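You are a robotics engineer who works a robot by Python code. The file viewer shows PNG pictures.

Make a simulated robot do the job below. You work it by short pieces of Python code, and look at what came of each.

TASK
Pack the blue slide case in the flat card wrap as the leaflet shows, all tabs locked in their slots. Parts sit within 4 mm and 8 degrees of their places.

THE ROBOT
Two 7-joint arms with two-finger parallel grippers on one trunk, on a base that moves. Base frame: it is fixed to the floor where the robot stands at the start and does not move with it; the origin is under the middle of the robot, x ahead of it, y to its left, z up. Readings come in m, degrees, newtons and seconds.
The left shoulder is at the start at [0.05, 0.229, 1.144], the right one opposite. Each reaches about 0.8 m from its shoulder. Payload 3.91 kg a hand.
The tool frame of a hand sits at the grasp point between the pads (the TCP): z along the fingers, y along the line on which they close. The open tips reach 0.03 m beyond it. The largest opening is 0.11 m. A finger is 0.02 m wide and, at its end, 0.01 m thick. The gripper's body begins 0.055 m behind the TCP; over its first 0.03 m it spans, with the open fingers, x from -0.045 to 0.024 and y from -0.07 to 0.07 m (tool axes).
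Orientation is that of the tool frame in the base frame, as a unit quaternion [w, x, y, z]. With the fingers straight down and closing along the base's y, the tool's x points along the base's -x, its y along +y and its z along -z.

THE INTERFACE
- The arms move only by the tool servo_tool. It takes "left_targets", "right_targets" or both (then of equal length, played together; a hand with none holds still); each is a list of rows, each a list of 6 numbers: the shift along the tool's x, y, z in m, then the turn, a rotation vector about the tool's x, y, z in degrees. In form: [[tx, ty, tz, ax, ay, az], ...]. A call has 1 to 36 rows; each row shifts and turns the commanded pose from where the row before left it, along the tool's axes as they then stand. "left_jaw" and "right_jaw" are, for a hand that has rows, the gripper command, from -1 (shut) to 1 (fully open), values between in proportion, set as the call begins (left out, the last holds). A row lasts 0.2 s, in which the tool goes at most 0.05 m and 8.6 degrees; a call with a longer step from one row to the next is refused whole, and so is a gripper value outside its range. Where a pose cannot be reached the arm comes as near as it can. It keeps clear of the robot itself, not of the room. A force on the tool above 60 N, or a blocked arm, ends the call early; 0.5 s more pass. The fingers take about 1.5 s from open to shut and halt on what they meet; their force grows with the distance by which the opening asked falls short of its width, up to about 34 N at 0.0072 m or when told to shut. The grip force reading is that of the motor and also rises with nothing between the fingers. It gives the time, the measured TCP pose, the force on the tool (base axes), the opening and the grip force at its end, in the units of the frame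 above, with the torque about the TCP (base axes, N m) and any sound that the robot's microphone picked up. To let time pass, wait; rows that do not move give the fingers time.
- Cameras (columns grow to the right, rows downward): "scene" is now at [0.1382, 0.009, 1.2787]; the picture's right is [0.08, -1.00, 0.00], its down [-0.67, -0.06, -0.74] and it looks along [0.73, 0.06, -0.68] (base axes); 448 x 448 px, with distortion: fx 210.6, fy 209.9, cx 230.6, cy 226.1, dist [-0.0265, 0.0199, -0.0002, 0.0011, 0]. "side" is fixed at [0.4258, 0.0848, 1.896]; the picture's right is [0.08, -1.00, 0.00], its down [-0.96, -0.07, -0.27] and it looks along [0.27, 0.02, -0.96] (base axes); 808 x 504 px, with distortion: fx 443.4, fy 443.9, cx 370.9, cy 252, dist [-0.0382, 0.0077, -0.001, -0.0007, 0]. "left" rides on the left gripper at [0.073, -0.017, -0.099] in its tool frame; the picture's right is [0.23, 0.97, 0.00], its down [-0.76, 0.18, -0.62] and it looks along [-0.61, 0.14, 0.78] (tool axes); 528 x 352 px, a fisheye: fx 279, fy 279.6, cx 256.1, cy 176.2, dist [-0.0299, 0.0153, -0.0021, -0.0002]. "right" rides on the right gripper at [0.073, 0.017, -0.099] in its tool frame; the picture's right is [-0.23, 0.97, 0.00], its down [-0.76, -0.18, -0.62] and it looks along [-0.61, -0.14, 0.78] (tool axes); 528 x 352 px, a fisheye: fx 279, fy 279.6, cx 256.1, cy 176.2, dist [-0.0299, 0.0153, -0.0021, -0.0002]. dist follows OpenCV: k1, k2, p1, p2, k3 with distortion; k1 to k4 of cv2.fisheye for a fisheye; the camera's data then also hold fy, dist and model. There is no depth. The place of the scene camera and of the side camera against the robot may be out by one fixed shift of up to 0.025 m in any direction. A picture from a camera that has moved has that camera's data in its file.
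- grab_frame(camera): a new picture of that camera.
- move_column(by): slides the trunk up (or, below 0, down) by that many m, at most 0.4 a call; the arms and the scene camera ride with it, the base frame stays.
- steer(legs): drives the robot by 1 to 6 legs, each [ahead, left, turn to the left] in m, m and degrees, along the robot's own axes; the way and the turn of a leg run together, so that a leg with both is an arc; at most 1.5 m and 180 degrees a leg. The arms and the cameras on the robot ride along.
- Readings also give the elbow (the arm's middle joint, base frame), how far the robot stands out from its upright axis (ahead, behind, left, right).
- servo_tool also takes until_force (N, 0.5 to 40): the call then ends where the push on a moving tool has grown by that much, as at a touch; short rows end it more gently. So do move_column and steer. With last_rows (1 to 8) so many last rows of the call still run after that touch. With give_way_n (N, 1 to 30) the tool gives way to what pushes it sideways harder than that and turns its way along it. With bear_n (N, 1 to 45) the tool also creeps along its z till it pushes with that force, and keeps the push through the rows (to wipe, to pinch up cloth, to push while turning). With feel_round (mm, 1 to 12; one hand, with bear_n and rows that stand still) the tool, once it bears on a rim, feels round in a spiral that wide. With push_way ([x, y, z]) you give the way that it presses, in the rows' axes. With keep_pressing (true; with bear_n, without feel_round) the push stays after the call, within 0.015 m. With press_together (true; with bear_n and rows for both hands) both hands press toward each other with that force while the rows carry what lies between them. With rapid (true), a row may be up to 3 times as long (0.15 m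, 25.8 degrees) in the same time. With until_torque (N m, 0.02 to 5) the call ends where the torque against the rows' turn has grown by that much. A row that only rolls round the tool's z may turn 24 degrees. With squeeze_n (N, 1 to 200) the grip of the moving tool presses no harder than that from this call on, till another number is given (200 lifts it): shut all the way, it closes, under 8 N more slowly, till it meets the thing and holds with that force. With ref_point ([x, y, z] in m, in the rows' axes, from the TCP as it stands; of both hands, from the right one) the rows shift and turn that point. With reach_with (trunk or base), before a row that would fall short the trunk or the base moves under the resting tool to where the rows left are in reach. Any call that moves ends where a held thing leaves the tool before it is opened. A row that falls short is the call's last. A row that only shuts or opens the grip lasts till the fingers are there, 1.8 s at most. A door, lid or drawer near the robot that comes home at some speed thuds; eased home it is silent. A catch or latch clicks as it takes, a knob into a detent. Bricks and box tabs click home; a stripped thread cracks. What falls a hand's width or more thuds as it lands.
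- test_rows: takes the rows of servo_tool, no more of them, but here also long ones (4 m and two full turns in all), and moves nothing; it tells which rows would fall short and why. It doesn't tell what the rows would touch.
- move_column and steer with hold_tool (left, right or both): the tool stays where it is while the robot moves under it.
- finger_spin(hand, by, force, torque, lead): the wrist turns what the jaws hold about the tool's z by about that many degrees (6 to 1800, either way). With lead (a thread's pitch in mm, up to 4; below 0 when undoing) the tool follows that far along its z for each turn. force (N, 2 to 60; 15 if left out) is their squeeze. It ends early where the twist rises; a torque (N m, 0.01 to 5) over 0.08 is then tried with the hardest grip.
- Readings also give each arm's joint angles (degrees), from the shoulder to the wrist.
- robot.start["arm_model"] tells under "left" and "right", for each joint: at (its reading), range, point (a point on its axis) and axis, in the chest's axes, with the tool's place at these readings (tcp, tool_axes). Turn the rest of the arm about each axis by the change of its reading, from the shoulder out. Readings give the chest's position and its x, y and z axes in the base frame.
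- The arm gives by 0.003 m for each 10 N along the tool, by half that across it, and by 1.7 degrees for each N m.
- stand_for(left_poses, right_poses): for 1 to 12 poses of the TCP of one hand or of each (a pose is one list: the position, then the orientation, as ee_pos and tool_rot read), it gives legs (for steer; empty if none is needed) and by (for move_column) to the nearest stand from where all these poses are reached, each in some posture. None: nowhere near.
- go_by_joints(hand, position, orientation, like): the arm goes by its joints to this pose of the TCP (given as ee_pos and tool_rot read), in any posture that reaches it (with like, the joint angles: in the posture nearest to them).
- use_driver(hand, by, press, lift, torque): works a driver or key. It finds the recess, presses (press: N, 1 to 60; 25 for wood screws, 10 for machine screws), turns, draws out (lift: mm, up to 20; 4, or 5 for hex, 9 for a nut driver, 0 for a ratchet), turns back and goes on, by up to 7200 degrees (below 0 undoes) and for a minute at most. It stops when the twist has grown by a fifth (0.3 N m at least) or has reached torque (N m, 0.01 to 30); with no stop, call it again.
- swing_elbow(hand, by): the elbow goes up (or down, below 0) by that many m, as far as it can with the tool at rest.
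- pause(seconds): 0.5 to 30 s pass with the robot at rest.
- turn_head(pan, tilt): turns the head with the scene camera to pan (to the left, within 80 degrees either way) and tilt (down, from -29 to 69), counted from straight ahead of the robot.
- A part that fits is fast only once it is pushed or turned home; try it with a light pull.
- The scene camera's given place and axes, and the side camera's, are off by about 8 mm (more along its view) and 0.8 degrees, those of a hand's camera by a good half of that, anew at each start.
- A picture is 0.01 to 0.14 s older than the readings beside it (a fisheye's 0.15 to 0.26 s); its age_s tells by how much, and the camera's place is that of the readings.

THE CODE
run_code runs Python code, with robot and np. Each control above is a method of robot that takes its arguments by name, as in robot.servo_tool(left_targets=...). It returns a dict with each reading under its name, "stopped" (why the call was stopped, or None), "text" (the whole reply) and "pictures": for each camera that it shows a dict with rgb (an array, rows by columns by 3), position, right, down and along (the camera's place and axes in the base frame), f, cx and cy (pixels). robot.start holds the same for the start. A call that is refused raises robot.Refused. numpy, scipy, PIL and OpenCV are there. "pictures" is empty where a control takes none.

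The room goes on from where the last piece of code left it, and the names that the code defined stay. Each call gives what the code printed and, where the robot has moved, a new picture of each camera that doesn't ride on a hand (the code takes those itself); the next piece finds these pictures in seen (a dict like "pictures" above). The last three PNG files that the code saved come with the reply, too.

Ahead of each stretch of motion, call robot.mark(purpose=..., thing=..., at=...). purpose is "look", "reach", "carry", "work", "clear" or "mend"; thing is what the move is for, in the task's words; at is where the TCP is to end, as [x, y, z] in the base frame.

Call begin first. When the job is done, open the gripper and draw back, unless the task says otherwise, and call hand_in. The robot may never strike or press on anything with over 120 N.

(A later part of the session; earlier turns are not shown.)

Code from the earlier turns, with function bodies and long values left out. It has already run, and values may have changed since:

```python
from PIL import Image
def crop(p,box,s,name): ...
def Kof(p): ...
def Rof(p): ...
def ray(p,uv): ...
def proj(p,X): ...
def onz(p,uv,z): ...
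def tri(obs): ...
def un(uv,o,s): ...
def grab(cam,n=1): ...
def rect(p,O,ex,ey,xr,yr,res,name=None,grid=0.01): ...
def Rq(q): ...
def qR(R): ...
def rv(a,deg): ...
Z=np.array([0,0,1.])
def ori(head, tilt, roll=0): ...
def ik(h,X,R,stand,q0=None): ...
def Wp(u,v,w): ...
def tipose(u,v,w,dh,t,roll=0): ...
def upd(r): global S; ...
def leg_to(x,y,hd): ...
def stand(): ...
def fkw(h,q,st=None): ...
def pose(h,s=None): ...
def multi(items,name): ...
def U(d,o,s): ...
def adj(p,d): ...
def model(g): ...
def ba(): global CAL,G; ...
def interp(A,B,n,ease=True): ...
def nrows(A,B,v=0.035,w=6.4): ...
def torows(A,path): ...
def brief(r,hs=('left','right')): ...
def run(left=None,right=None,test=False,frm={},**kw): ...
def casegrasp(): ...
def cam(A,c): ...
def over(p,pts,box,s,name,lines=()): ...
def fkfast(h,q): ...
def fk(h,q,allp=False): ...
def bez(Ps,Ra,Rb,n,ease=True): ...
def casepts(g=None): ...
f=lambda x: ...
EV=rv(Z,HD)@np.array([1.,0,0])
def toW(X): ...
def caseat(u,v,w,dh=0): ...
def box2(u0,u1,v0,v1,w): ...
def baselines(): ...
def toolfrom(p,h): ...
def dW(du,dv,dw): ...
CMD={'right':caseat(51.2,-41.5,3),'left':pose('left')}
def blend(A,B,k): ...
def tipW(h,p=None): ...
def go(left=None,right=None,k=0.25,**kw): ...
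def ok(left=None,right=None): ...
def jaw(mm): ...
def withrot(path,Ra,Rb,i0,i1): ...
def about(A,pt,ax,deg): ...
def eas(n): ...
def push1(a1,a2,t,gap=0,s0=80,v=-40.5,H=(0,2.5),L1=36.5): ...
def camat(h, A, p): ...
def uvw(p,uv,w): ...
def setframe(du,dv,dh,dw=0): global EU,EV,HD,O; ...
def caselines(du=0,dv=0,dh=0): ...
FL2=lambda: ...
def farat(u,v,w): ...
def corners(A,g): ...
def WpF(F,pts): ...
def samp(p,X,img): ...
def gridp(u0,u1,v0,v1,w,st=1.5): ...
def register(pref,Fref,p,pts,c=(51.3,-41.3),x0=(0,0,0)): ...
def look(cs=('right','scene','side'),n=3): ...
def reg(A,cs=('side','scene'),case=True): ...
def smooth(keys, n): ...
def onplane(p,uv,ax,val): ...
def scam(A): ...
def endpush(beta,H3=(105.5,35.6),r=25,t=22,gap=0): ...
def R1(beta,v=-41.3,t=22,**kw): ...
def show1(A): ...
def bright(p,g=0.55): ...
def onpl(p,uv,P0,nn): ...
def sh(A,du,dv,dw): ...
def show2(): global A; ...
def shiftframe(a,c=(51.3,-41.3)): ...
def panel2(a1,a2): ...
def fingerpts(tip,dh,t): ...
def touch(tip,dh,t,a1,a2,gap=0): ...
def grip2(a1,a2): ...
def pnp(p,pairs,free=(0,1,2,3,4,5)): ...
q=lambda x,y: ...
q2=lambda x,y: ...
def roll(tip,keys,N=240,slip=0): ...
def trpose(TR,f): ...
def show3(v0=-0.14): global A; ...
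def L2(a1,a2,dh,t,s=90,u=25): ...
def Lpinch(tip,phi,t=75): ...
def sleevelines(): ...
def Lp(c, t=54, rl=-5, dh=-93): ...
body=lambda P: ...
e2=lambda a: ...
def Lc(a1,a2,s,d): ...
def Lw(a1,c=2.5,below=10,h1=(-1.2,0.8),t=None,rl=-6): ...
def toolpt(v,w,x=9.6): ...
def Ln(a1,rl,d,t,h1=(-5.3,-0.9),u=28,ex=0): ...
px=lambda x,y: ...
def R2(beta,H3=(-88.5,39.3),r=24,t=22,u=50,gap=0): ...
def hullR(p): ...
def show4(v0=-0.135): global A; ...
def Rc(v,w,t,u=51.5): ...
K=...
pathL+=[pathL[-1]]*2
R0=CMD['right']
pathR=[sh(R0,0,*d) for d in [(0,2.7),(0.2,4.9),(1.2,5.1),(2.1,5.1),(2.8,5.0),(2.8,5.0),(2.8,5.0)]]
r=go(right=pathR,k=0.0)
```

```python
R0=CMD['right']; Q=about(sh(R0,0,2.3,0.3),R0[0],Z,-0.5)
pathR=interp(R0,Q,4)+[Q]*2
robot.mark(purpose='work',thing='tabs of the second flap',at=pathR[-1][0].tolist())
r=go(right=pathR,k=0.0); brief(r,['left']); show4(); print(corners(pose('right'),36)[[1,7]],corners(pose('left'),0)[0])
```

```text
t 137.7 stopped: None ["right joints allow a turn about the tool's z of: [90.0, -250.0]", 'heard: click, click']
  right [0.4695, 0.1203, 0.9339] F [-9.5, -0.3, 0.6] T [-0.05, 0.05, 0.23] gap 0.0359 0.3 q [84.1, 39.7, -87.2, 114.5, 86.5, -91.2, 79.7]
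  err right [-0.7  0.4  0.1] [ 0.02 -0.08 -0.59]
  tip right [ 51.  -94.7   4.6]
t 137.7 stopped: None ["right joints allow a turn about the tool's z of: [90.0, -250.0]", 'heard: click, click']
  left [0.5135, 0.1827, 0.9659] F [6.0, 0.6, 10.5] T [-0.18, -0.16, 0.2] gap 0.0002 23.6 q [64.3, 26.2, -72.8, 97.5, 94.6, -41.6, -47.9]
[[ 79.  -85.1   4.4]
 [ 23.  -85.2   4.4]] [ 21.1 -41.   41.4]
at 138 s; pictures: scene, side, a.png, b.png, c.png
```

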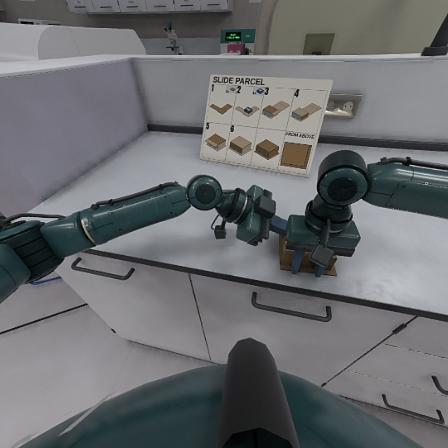

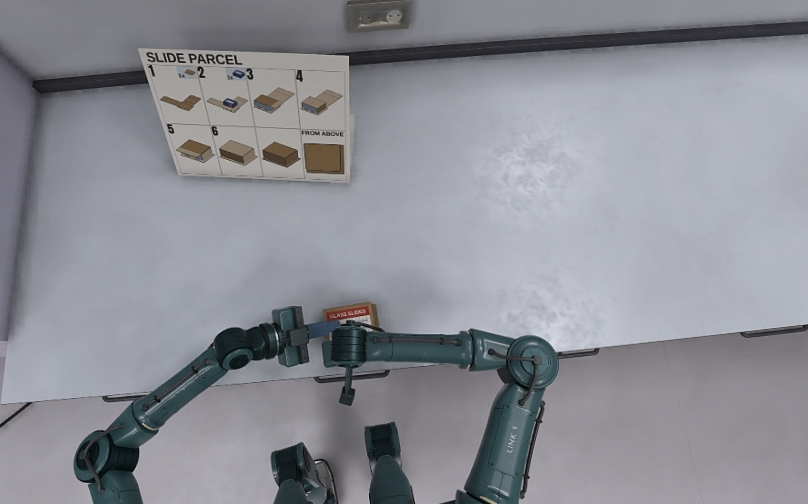

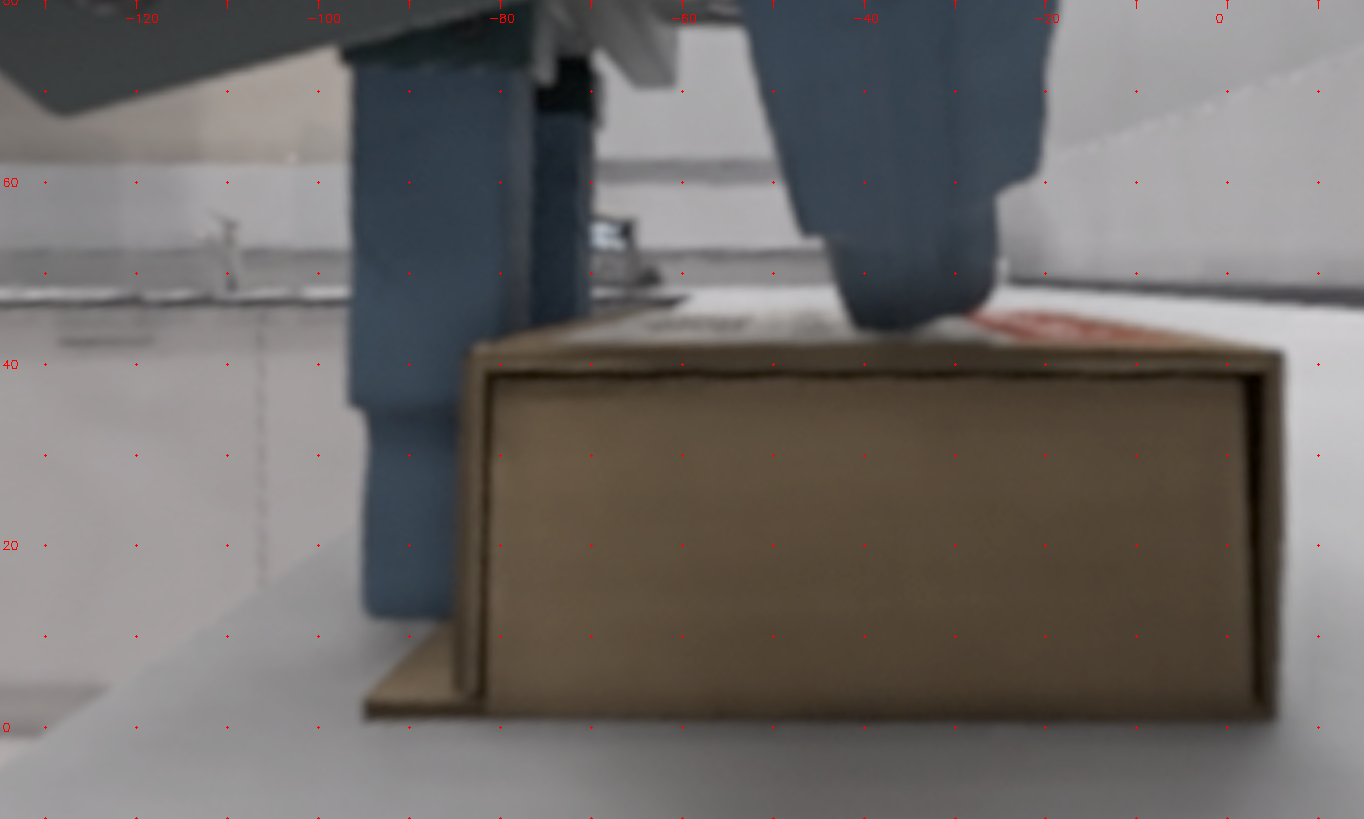

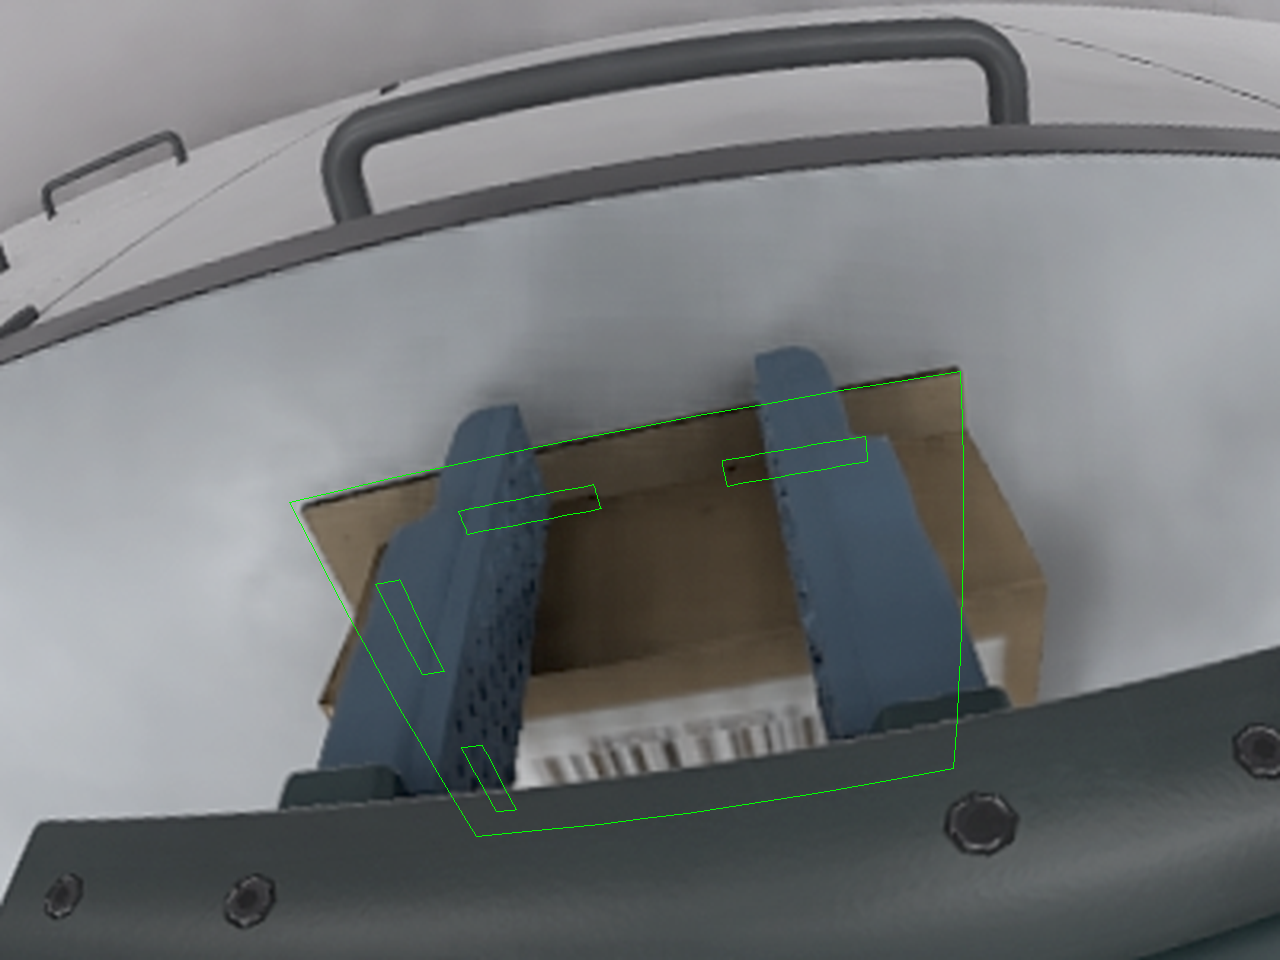

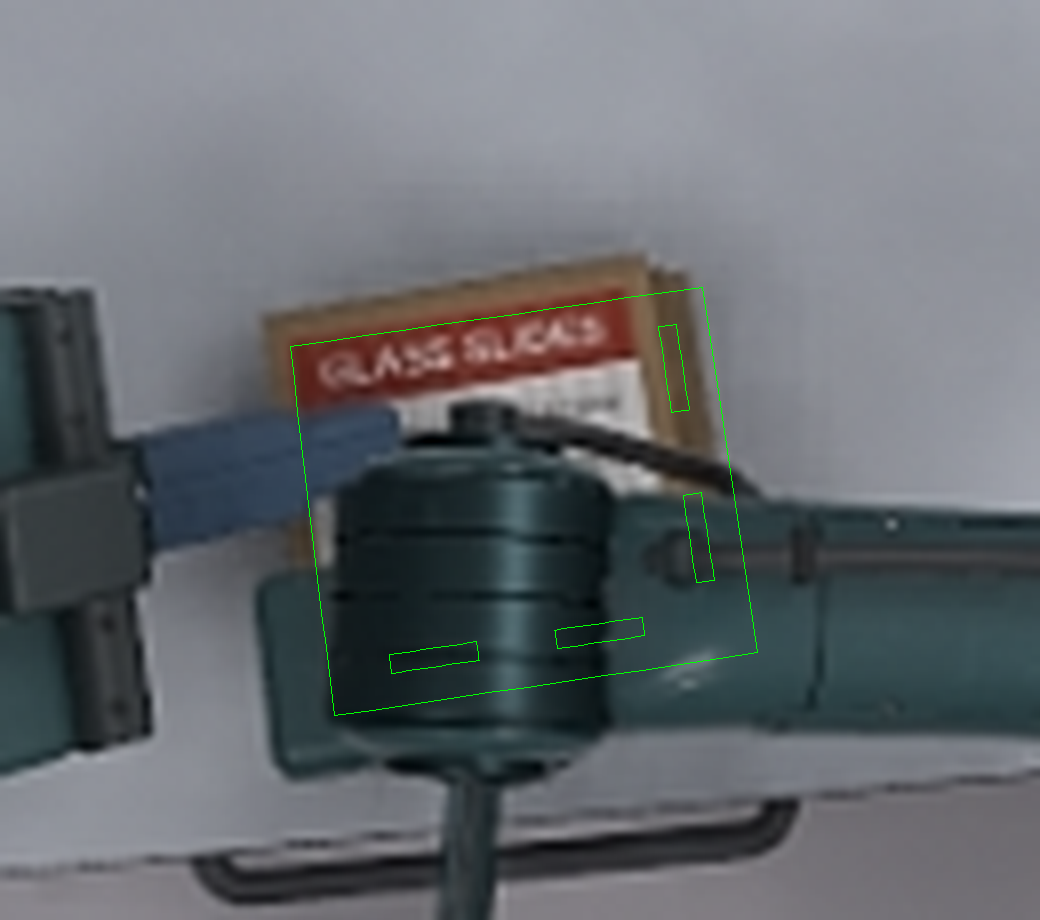

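```python
R0=CMD['right']; L0=CMD['left']
Rf=tipose(150,-95,45,50,22)
pathR=withrot(bez([R0[0],sh(R0,0,-32,0)[0],sh(R0,35,-45,25)[0],Rf[0]],R0[1],Rf[1],11),R0[1],Rf[1],1,11)
Lf=Lp((-30,-40,75),t=52,rl=8,dh=-85)
L1=sh(L0,0,2,1)
pathL=[L1]+withrot(bez([L1[0],sh(L1,-1,2,22)[0],Lf[0]],L0[1],Lf[1],10),L0[1],Lf[1],2,10)
for p,q in zip(pathR,pathL): c=corners(p,36); print(tipW('right',p),c[c[:,1].argmax()],c[c[:,0].argmin()],corners(q,0)[0])
print(np.linalg.norm(np.array(torows(R0,pathR))[:,3:],axis=1).round(1))
clear=all(((c[:,1]<-86)|(c[:,0]>120)).all() for c in [corners(p,36) for p in pathR])
if clear and ok(pathL,pathR):
    robot.mark(purpose='clear',thing='card wrap',at=Rf[0].tolist())
    r=go(left=pathL,right=pathR)
    A=look(('left','right','side'),8)
    rect(bright(cam(A,'left'),0.7),Wp(0,0,0),EV,Z,(-0.12,0.03),(-0.01,0.08),0.00011,'a.png')
    Image.fromarray(bright(A['right'],0.7)['rgb']).rotate(180).resize((1320,880),Image.LANCZOS).save('b.png')
    over(cam(A,'side'),[],(290,270,420,385),8,'c.png')
```

```text
[  52.1 -100.9    4.9] [ 24.2 -91.1   4.7] [  24.  -110.3    5.1] [ 23.  -41.   37.9]
[  55.  -109.4    7. ] [ 82.4 -98.3   6.7] [  26.5 -101.3    7.4] [ 22.5 -40.7  41.6]
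[  62.4 -117.    11.5] [  88.9 -103.8   11.3] [  33.4 -111.2   12.6] [ 20.4 -40.2  46.9]
[  73.8 -120.8   17.6] [  99.  -105.2   17.5] [  44.4 -117.7   19.4] [ 16.  -40.   52.6]
[  87.2 -120.8   23.8] [ 110.7 -102.8   23.9] [  57.7 -120.7   26.3] [  9.8 -39.8  57.9]
[ 101.  -117.9   29.5] [122.6 -97.6  30. ] [  71.8 -121.    32.5] [  2.3 -39.8  62.5]
[ 114.4 -113.3   34.3] [133.7 -90.9  35.3] [  85.6 -119.6   37.7] [ -5.6 -39.8  66.4]
[ 126.5 -108.    38.2] [143.5 -83.9  39.9] [  98.6 -117.2   41.9] [-13.4 -40.   69.5]
[ 136.8 -102.7   41.3] [151.6 -77.2  43.7] [ 109.9 -114.6   45. ] [-20.4 -40.2  72. ]
[144.8 -98.2  43.6] [157.6 -71.7  46.6] [ 119.  -112.3   47.2] [-26.1 -40.3  73.8]
[150. -95.  45.] [161.2 -67.8  48.6] [ 125.2 -110.7   48.6] [-30.  -40.5  74.9]
[0.  3.9 5.  5.8 6.3 6.6 6.6 6.3 5.8 5.  3.9]
every row is in reach
t 141.0 stopped: None ["left joints allow a turn about the tool's z of: [140.0, -240.0]", "right joints allow a turn about the tool's z of: [160.0, -180.0]"]
  left [0.5042, 0.2306, 1.0011] F [-0.6, -0.6, 0.2] T [-0.01, -0.02, 0.02] gap 0.0002 23.8 q [72.1, 32.1, -72.2, 102.0, 95.0, -51.7, -32.3]
  right [0.4882, 0.0133, 0.9719] F [0.6, 1.0, 0.2] T [0.01, 0.01, -0.01] gap 0.0359 0.0 q [83.5, 75.4, -82.0, 132.0, 85.1, -70.6, 12.2]
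  err left [-0.1  0.3 -0.1] [ 0.4  1.1 -0.5]
  err right [ 2.5 -0.3 -0.2] [ 0.18 -0.19 -0.06]
  tip left [-25.6 -31.4  83.3]
  tip right [150.8 -92.5  44.8]
at 141 s; pictures: scene, side, a.png, b.png, c.png
```

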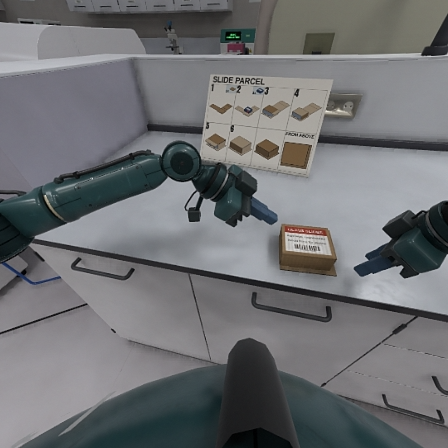

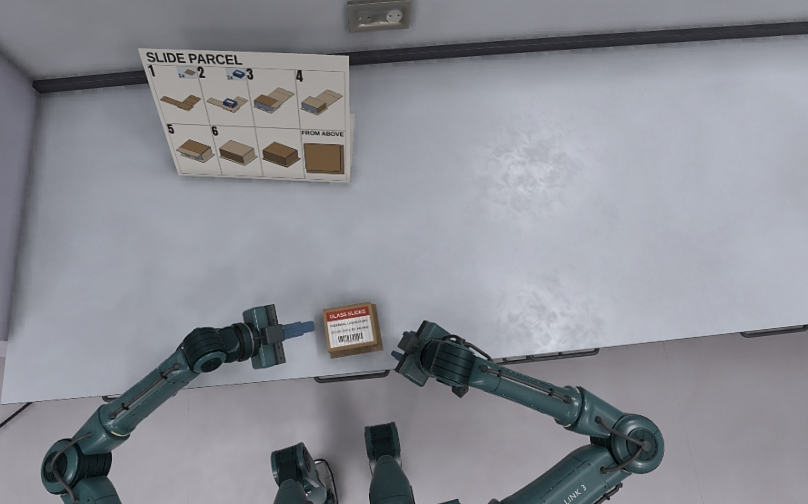

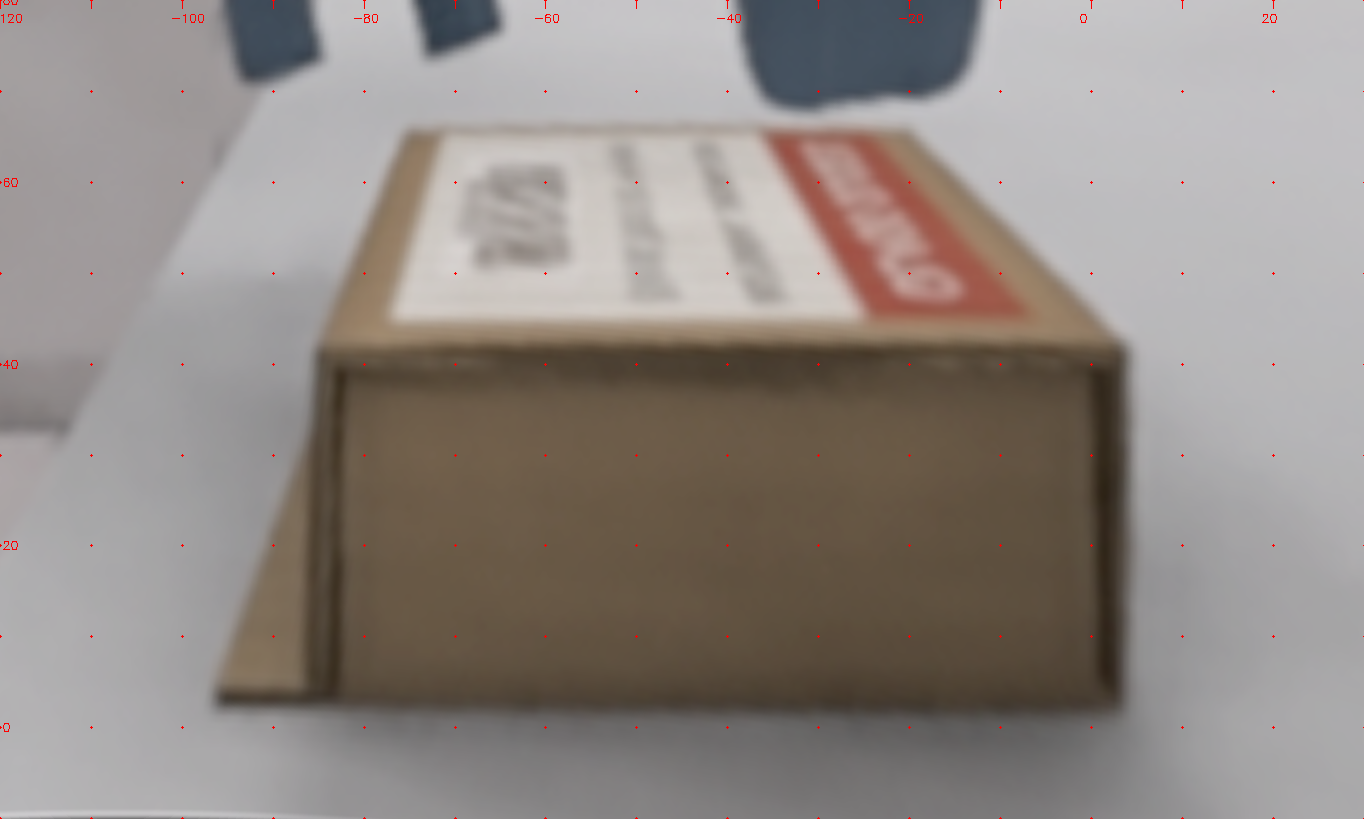

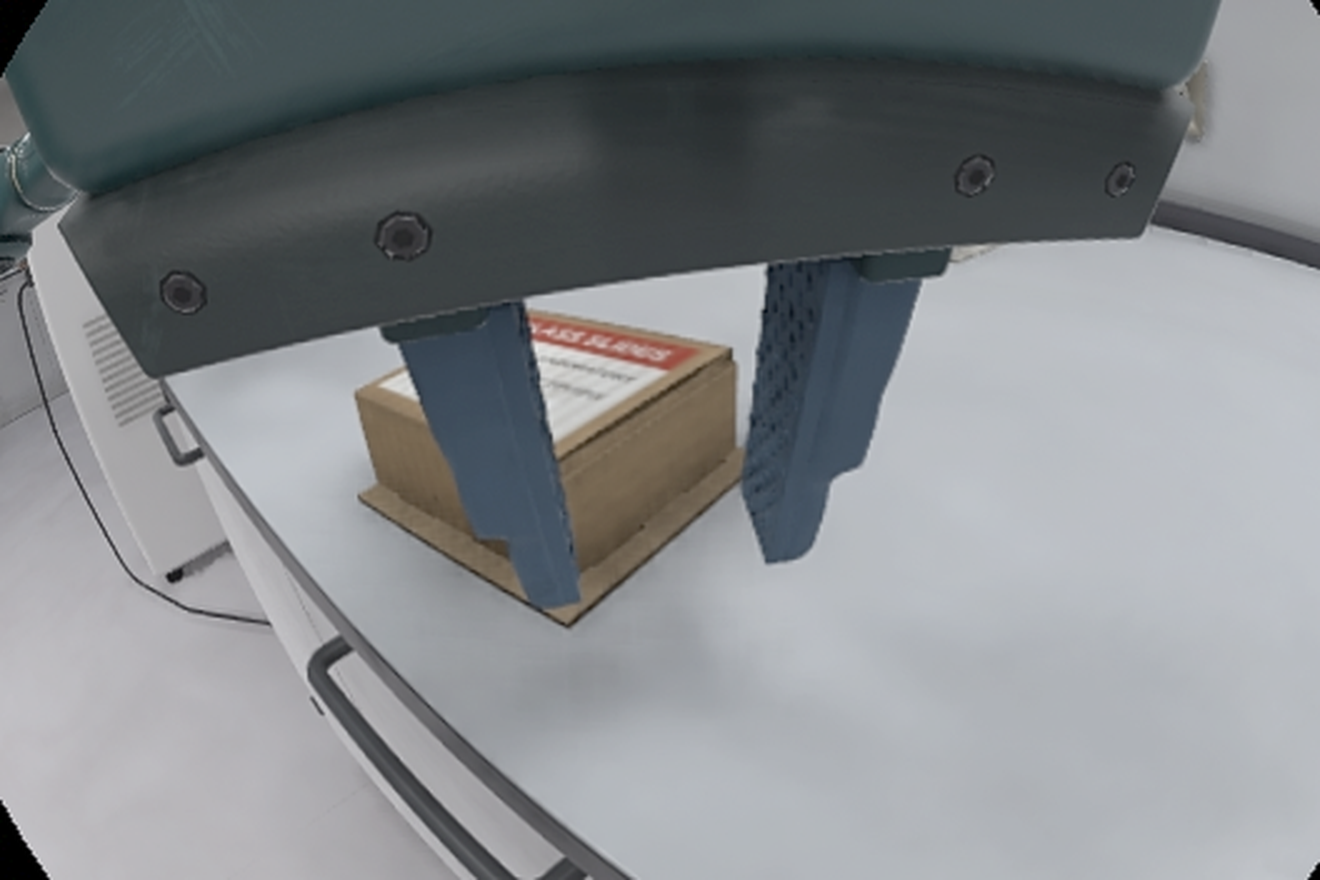

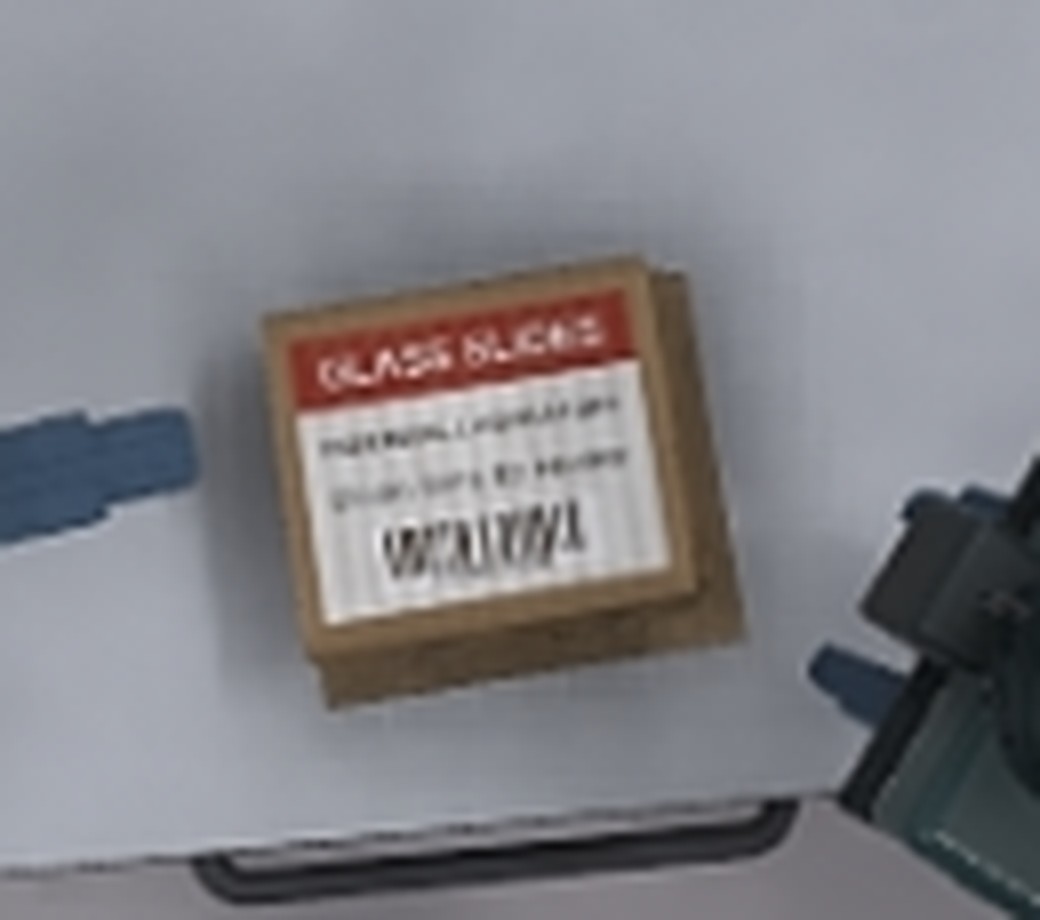

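```python
Image.fromarray(bright(A['right'],0.7)['rgb']).rotate(180).crop((130,110,320,260)).resize((1140,900),Image.LANCZOS).save('a.png')
pathR=interp(CMD['right'],sh(CMD['right'],65,-5,70),7); pathL=interp(CMD['left'],sh(CMD['left'],-70,-25,55),7)
if ok(pathL,pathR):
    robot.mark(purpose='clear',thing='card wrap',at=pathR[-1][0].tolist())
    r=go(left=pathL,right=pathR,left_jaw=1,right_jaw=1)
    A=look(('left','right','scene'),8)
    Image.fromarray(bright(A['right'],0.7)['rgb']).rotate(180).resize((1584,1056),Image.LANCZOS).save('b.png')
    over(A['scene'],[],(190,65,350,290),5,'c.png')
```

```text
every row is in reach
t 142.9 stopped: None ["left joints allow a turn about the tool's z of: [140.0, -240.0]", "right joints allow a turn about the tool's z of: [170.0, -170.0]"]
  left [0.4663, 0.2925, 1.0563] F [0.3, -0.1, 0.6] T [-0.01, -0.01, -0.05] gap 0.1098 0.2 q [75.5, 44.3, -66.2, 109.4, 105.4, -58.2, -35.2]
  right [0.4955, -0.0508, 1.0413] F [0.4, 0.1, 0.2] T [0.0, -0.04, -0.04] gap 0.1101 0.0 q [89.9, 85.9, -74.0, 128.3, 100.4, -80.1, -1.4]
  err left [ 2.  -0.5  0.1] [0.78 0.74 0.03]
  err right [-0.5  0.1 -0.8] [ 0.15 -0.39 -0.05]
  tip left [-94.3 -54.8 138.5]
  tip right [214.9 -99.6 114.3]
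at 143 s; pictures: scene, side, a.png, b.png, c.png
```

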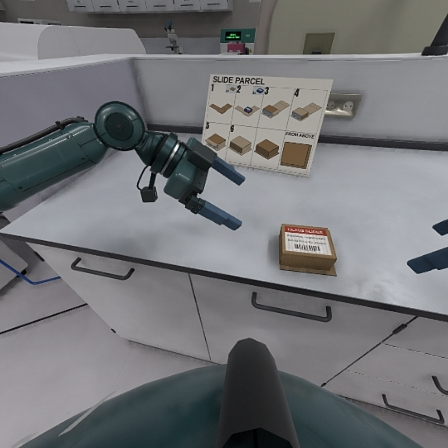

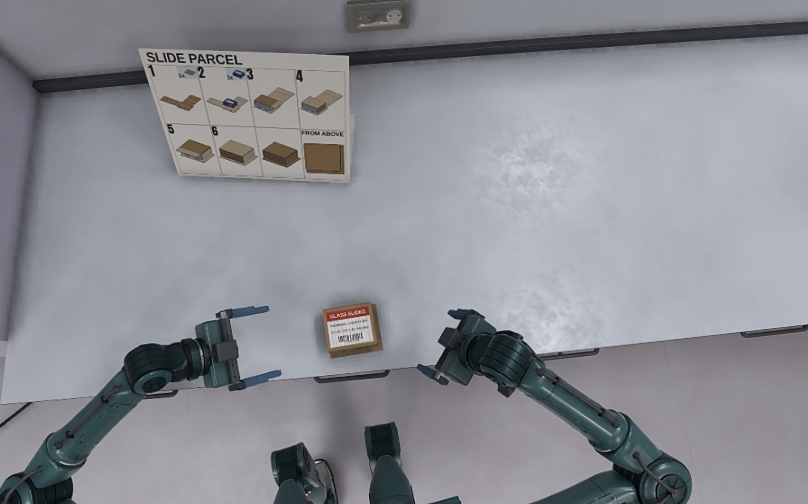

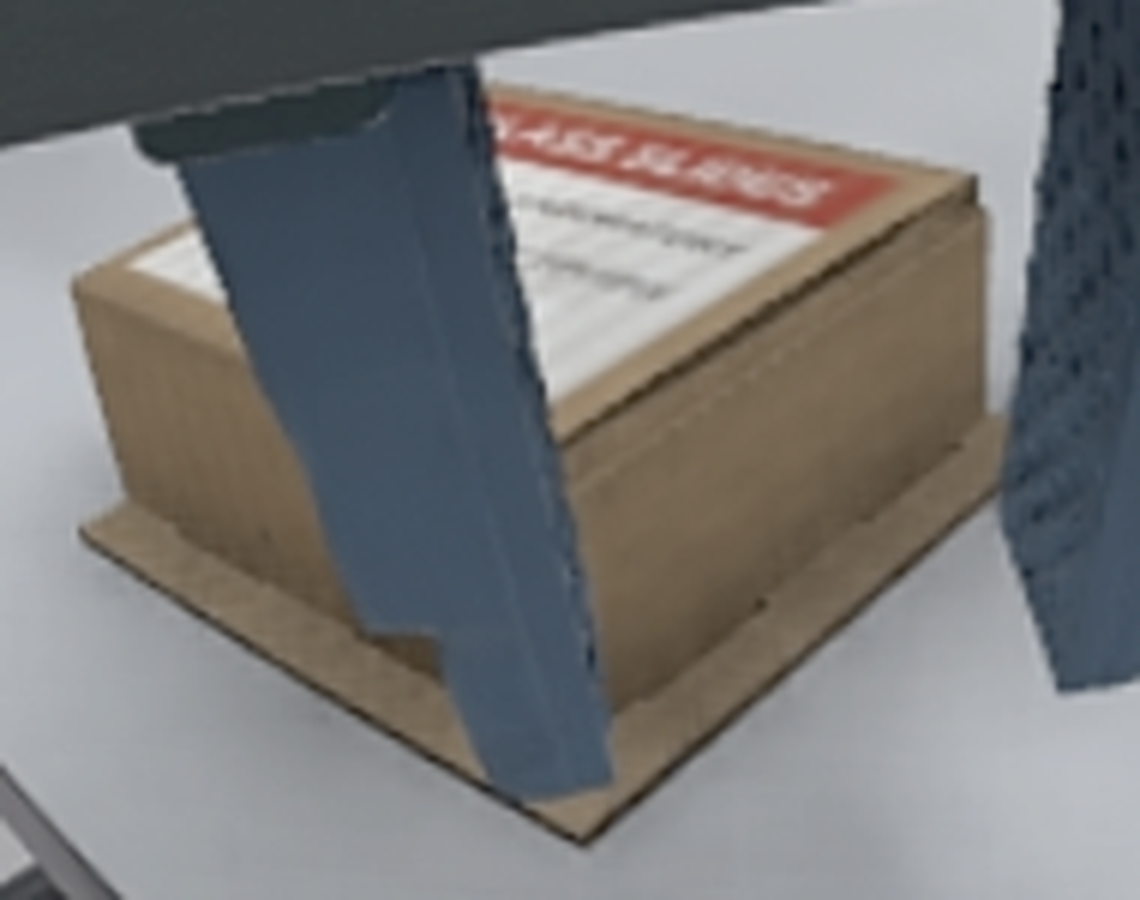

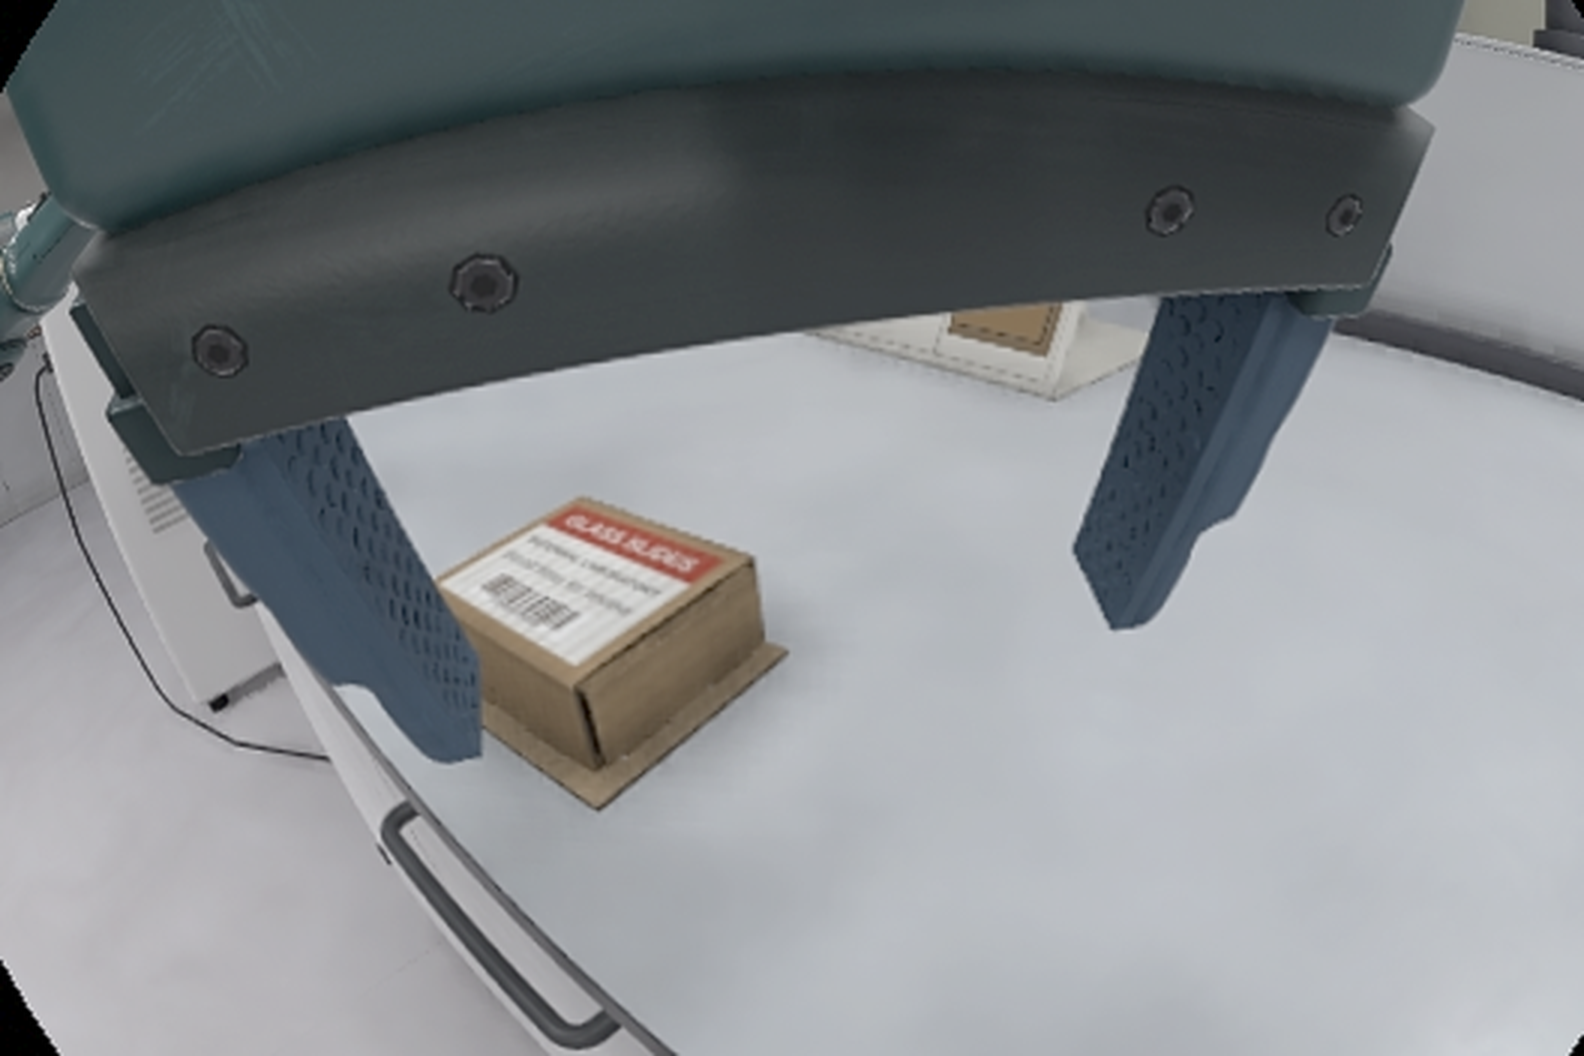

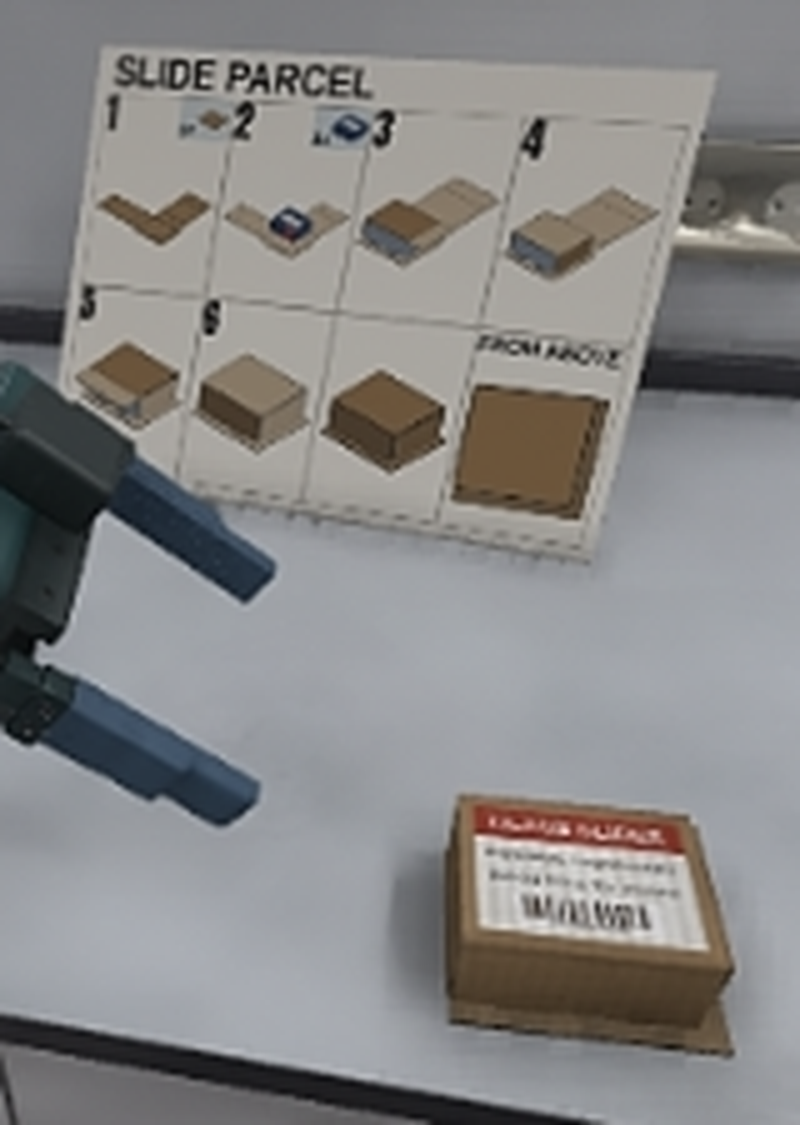

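Request:
hand_in()

```text
Handed in.
```

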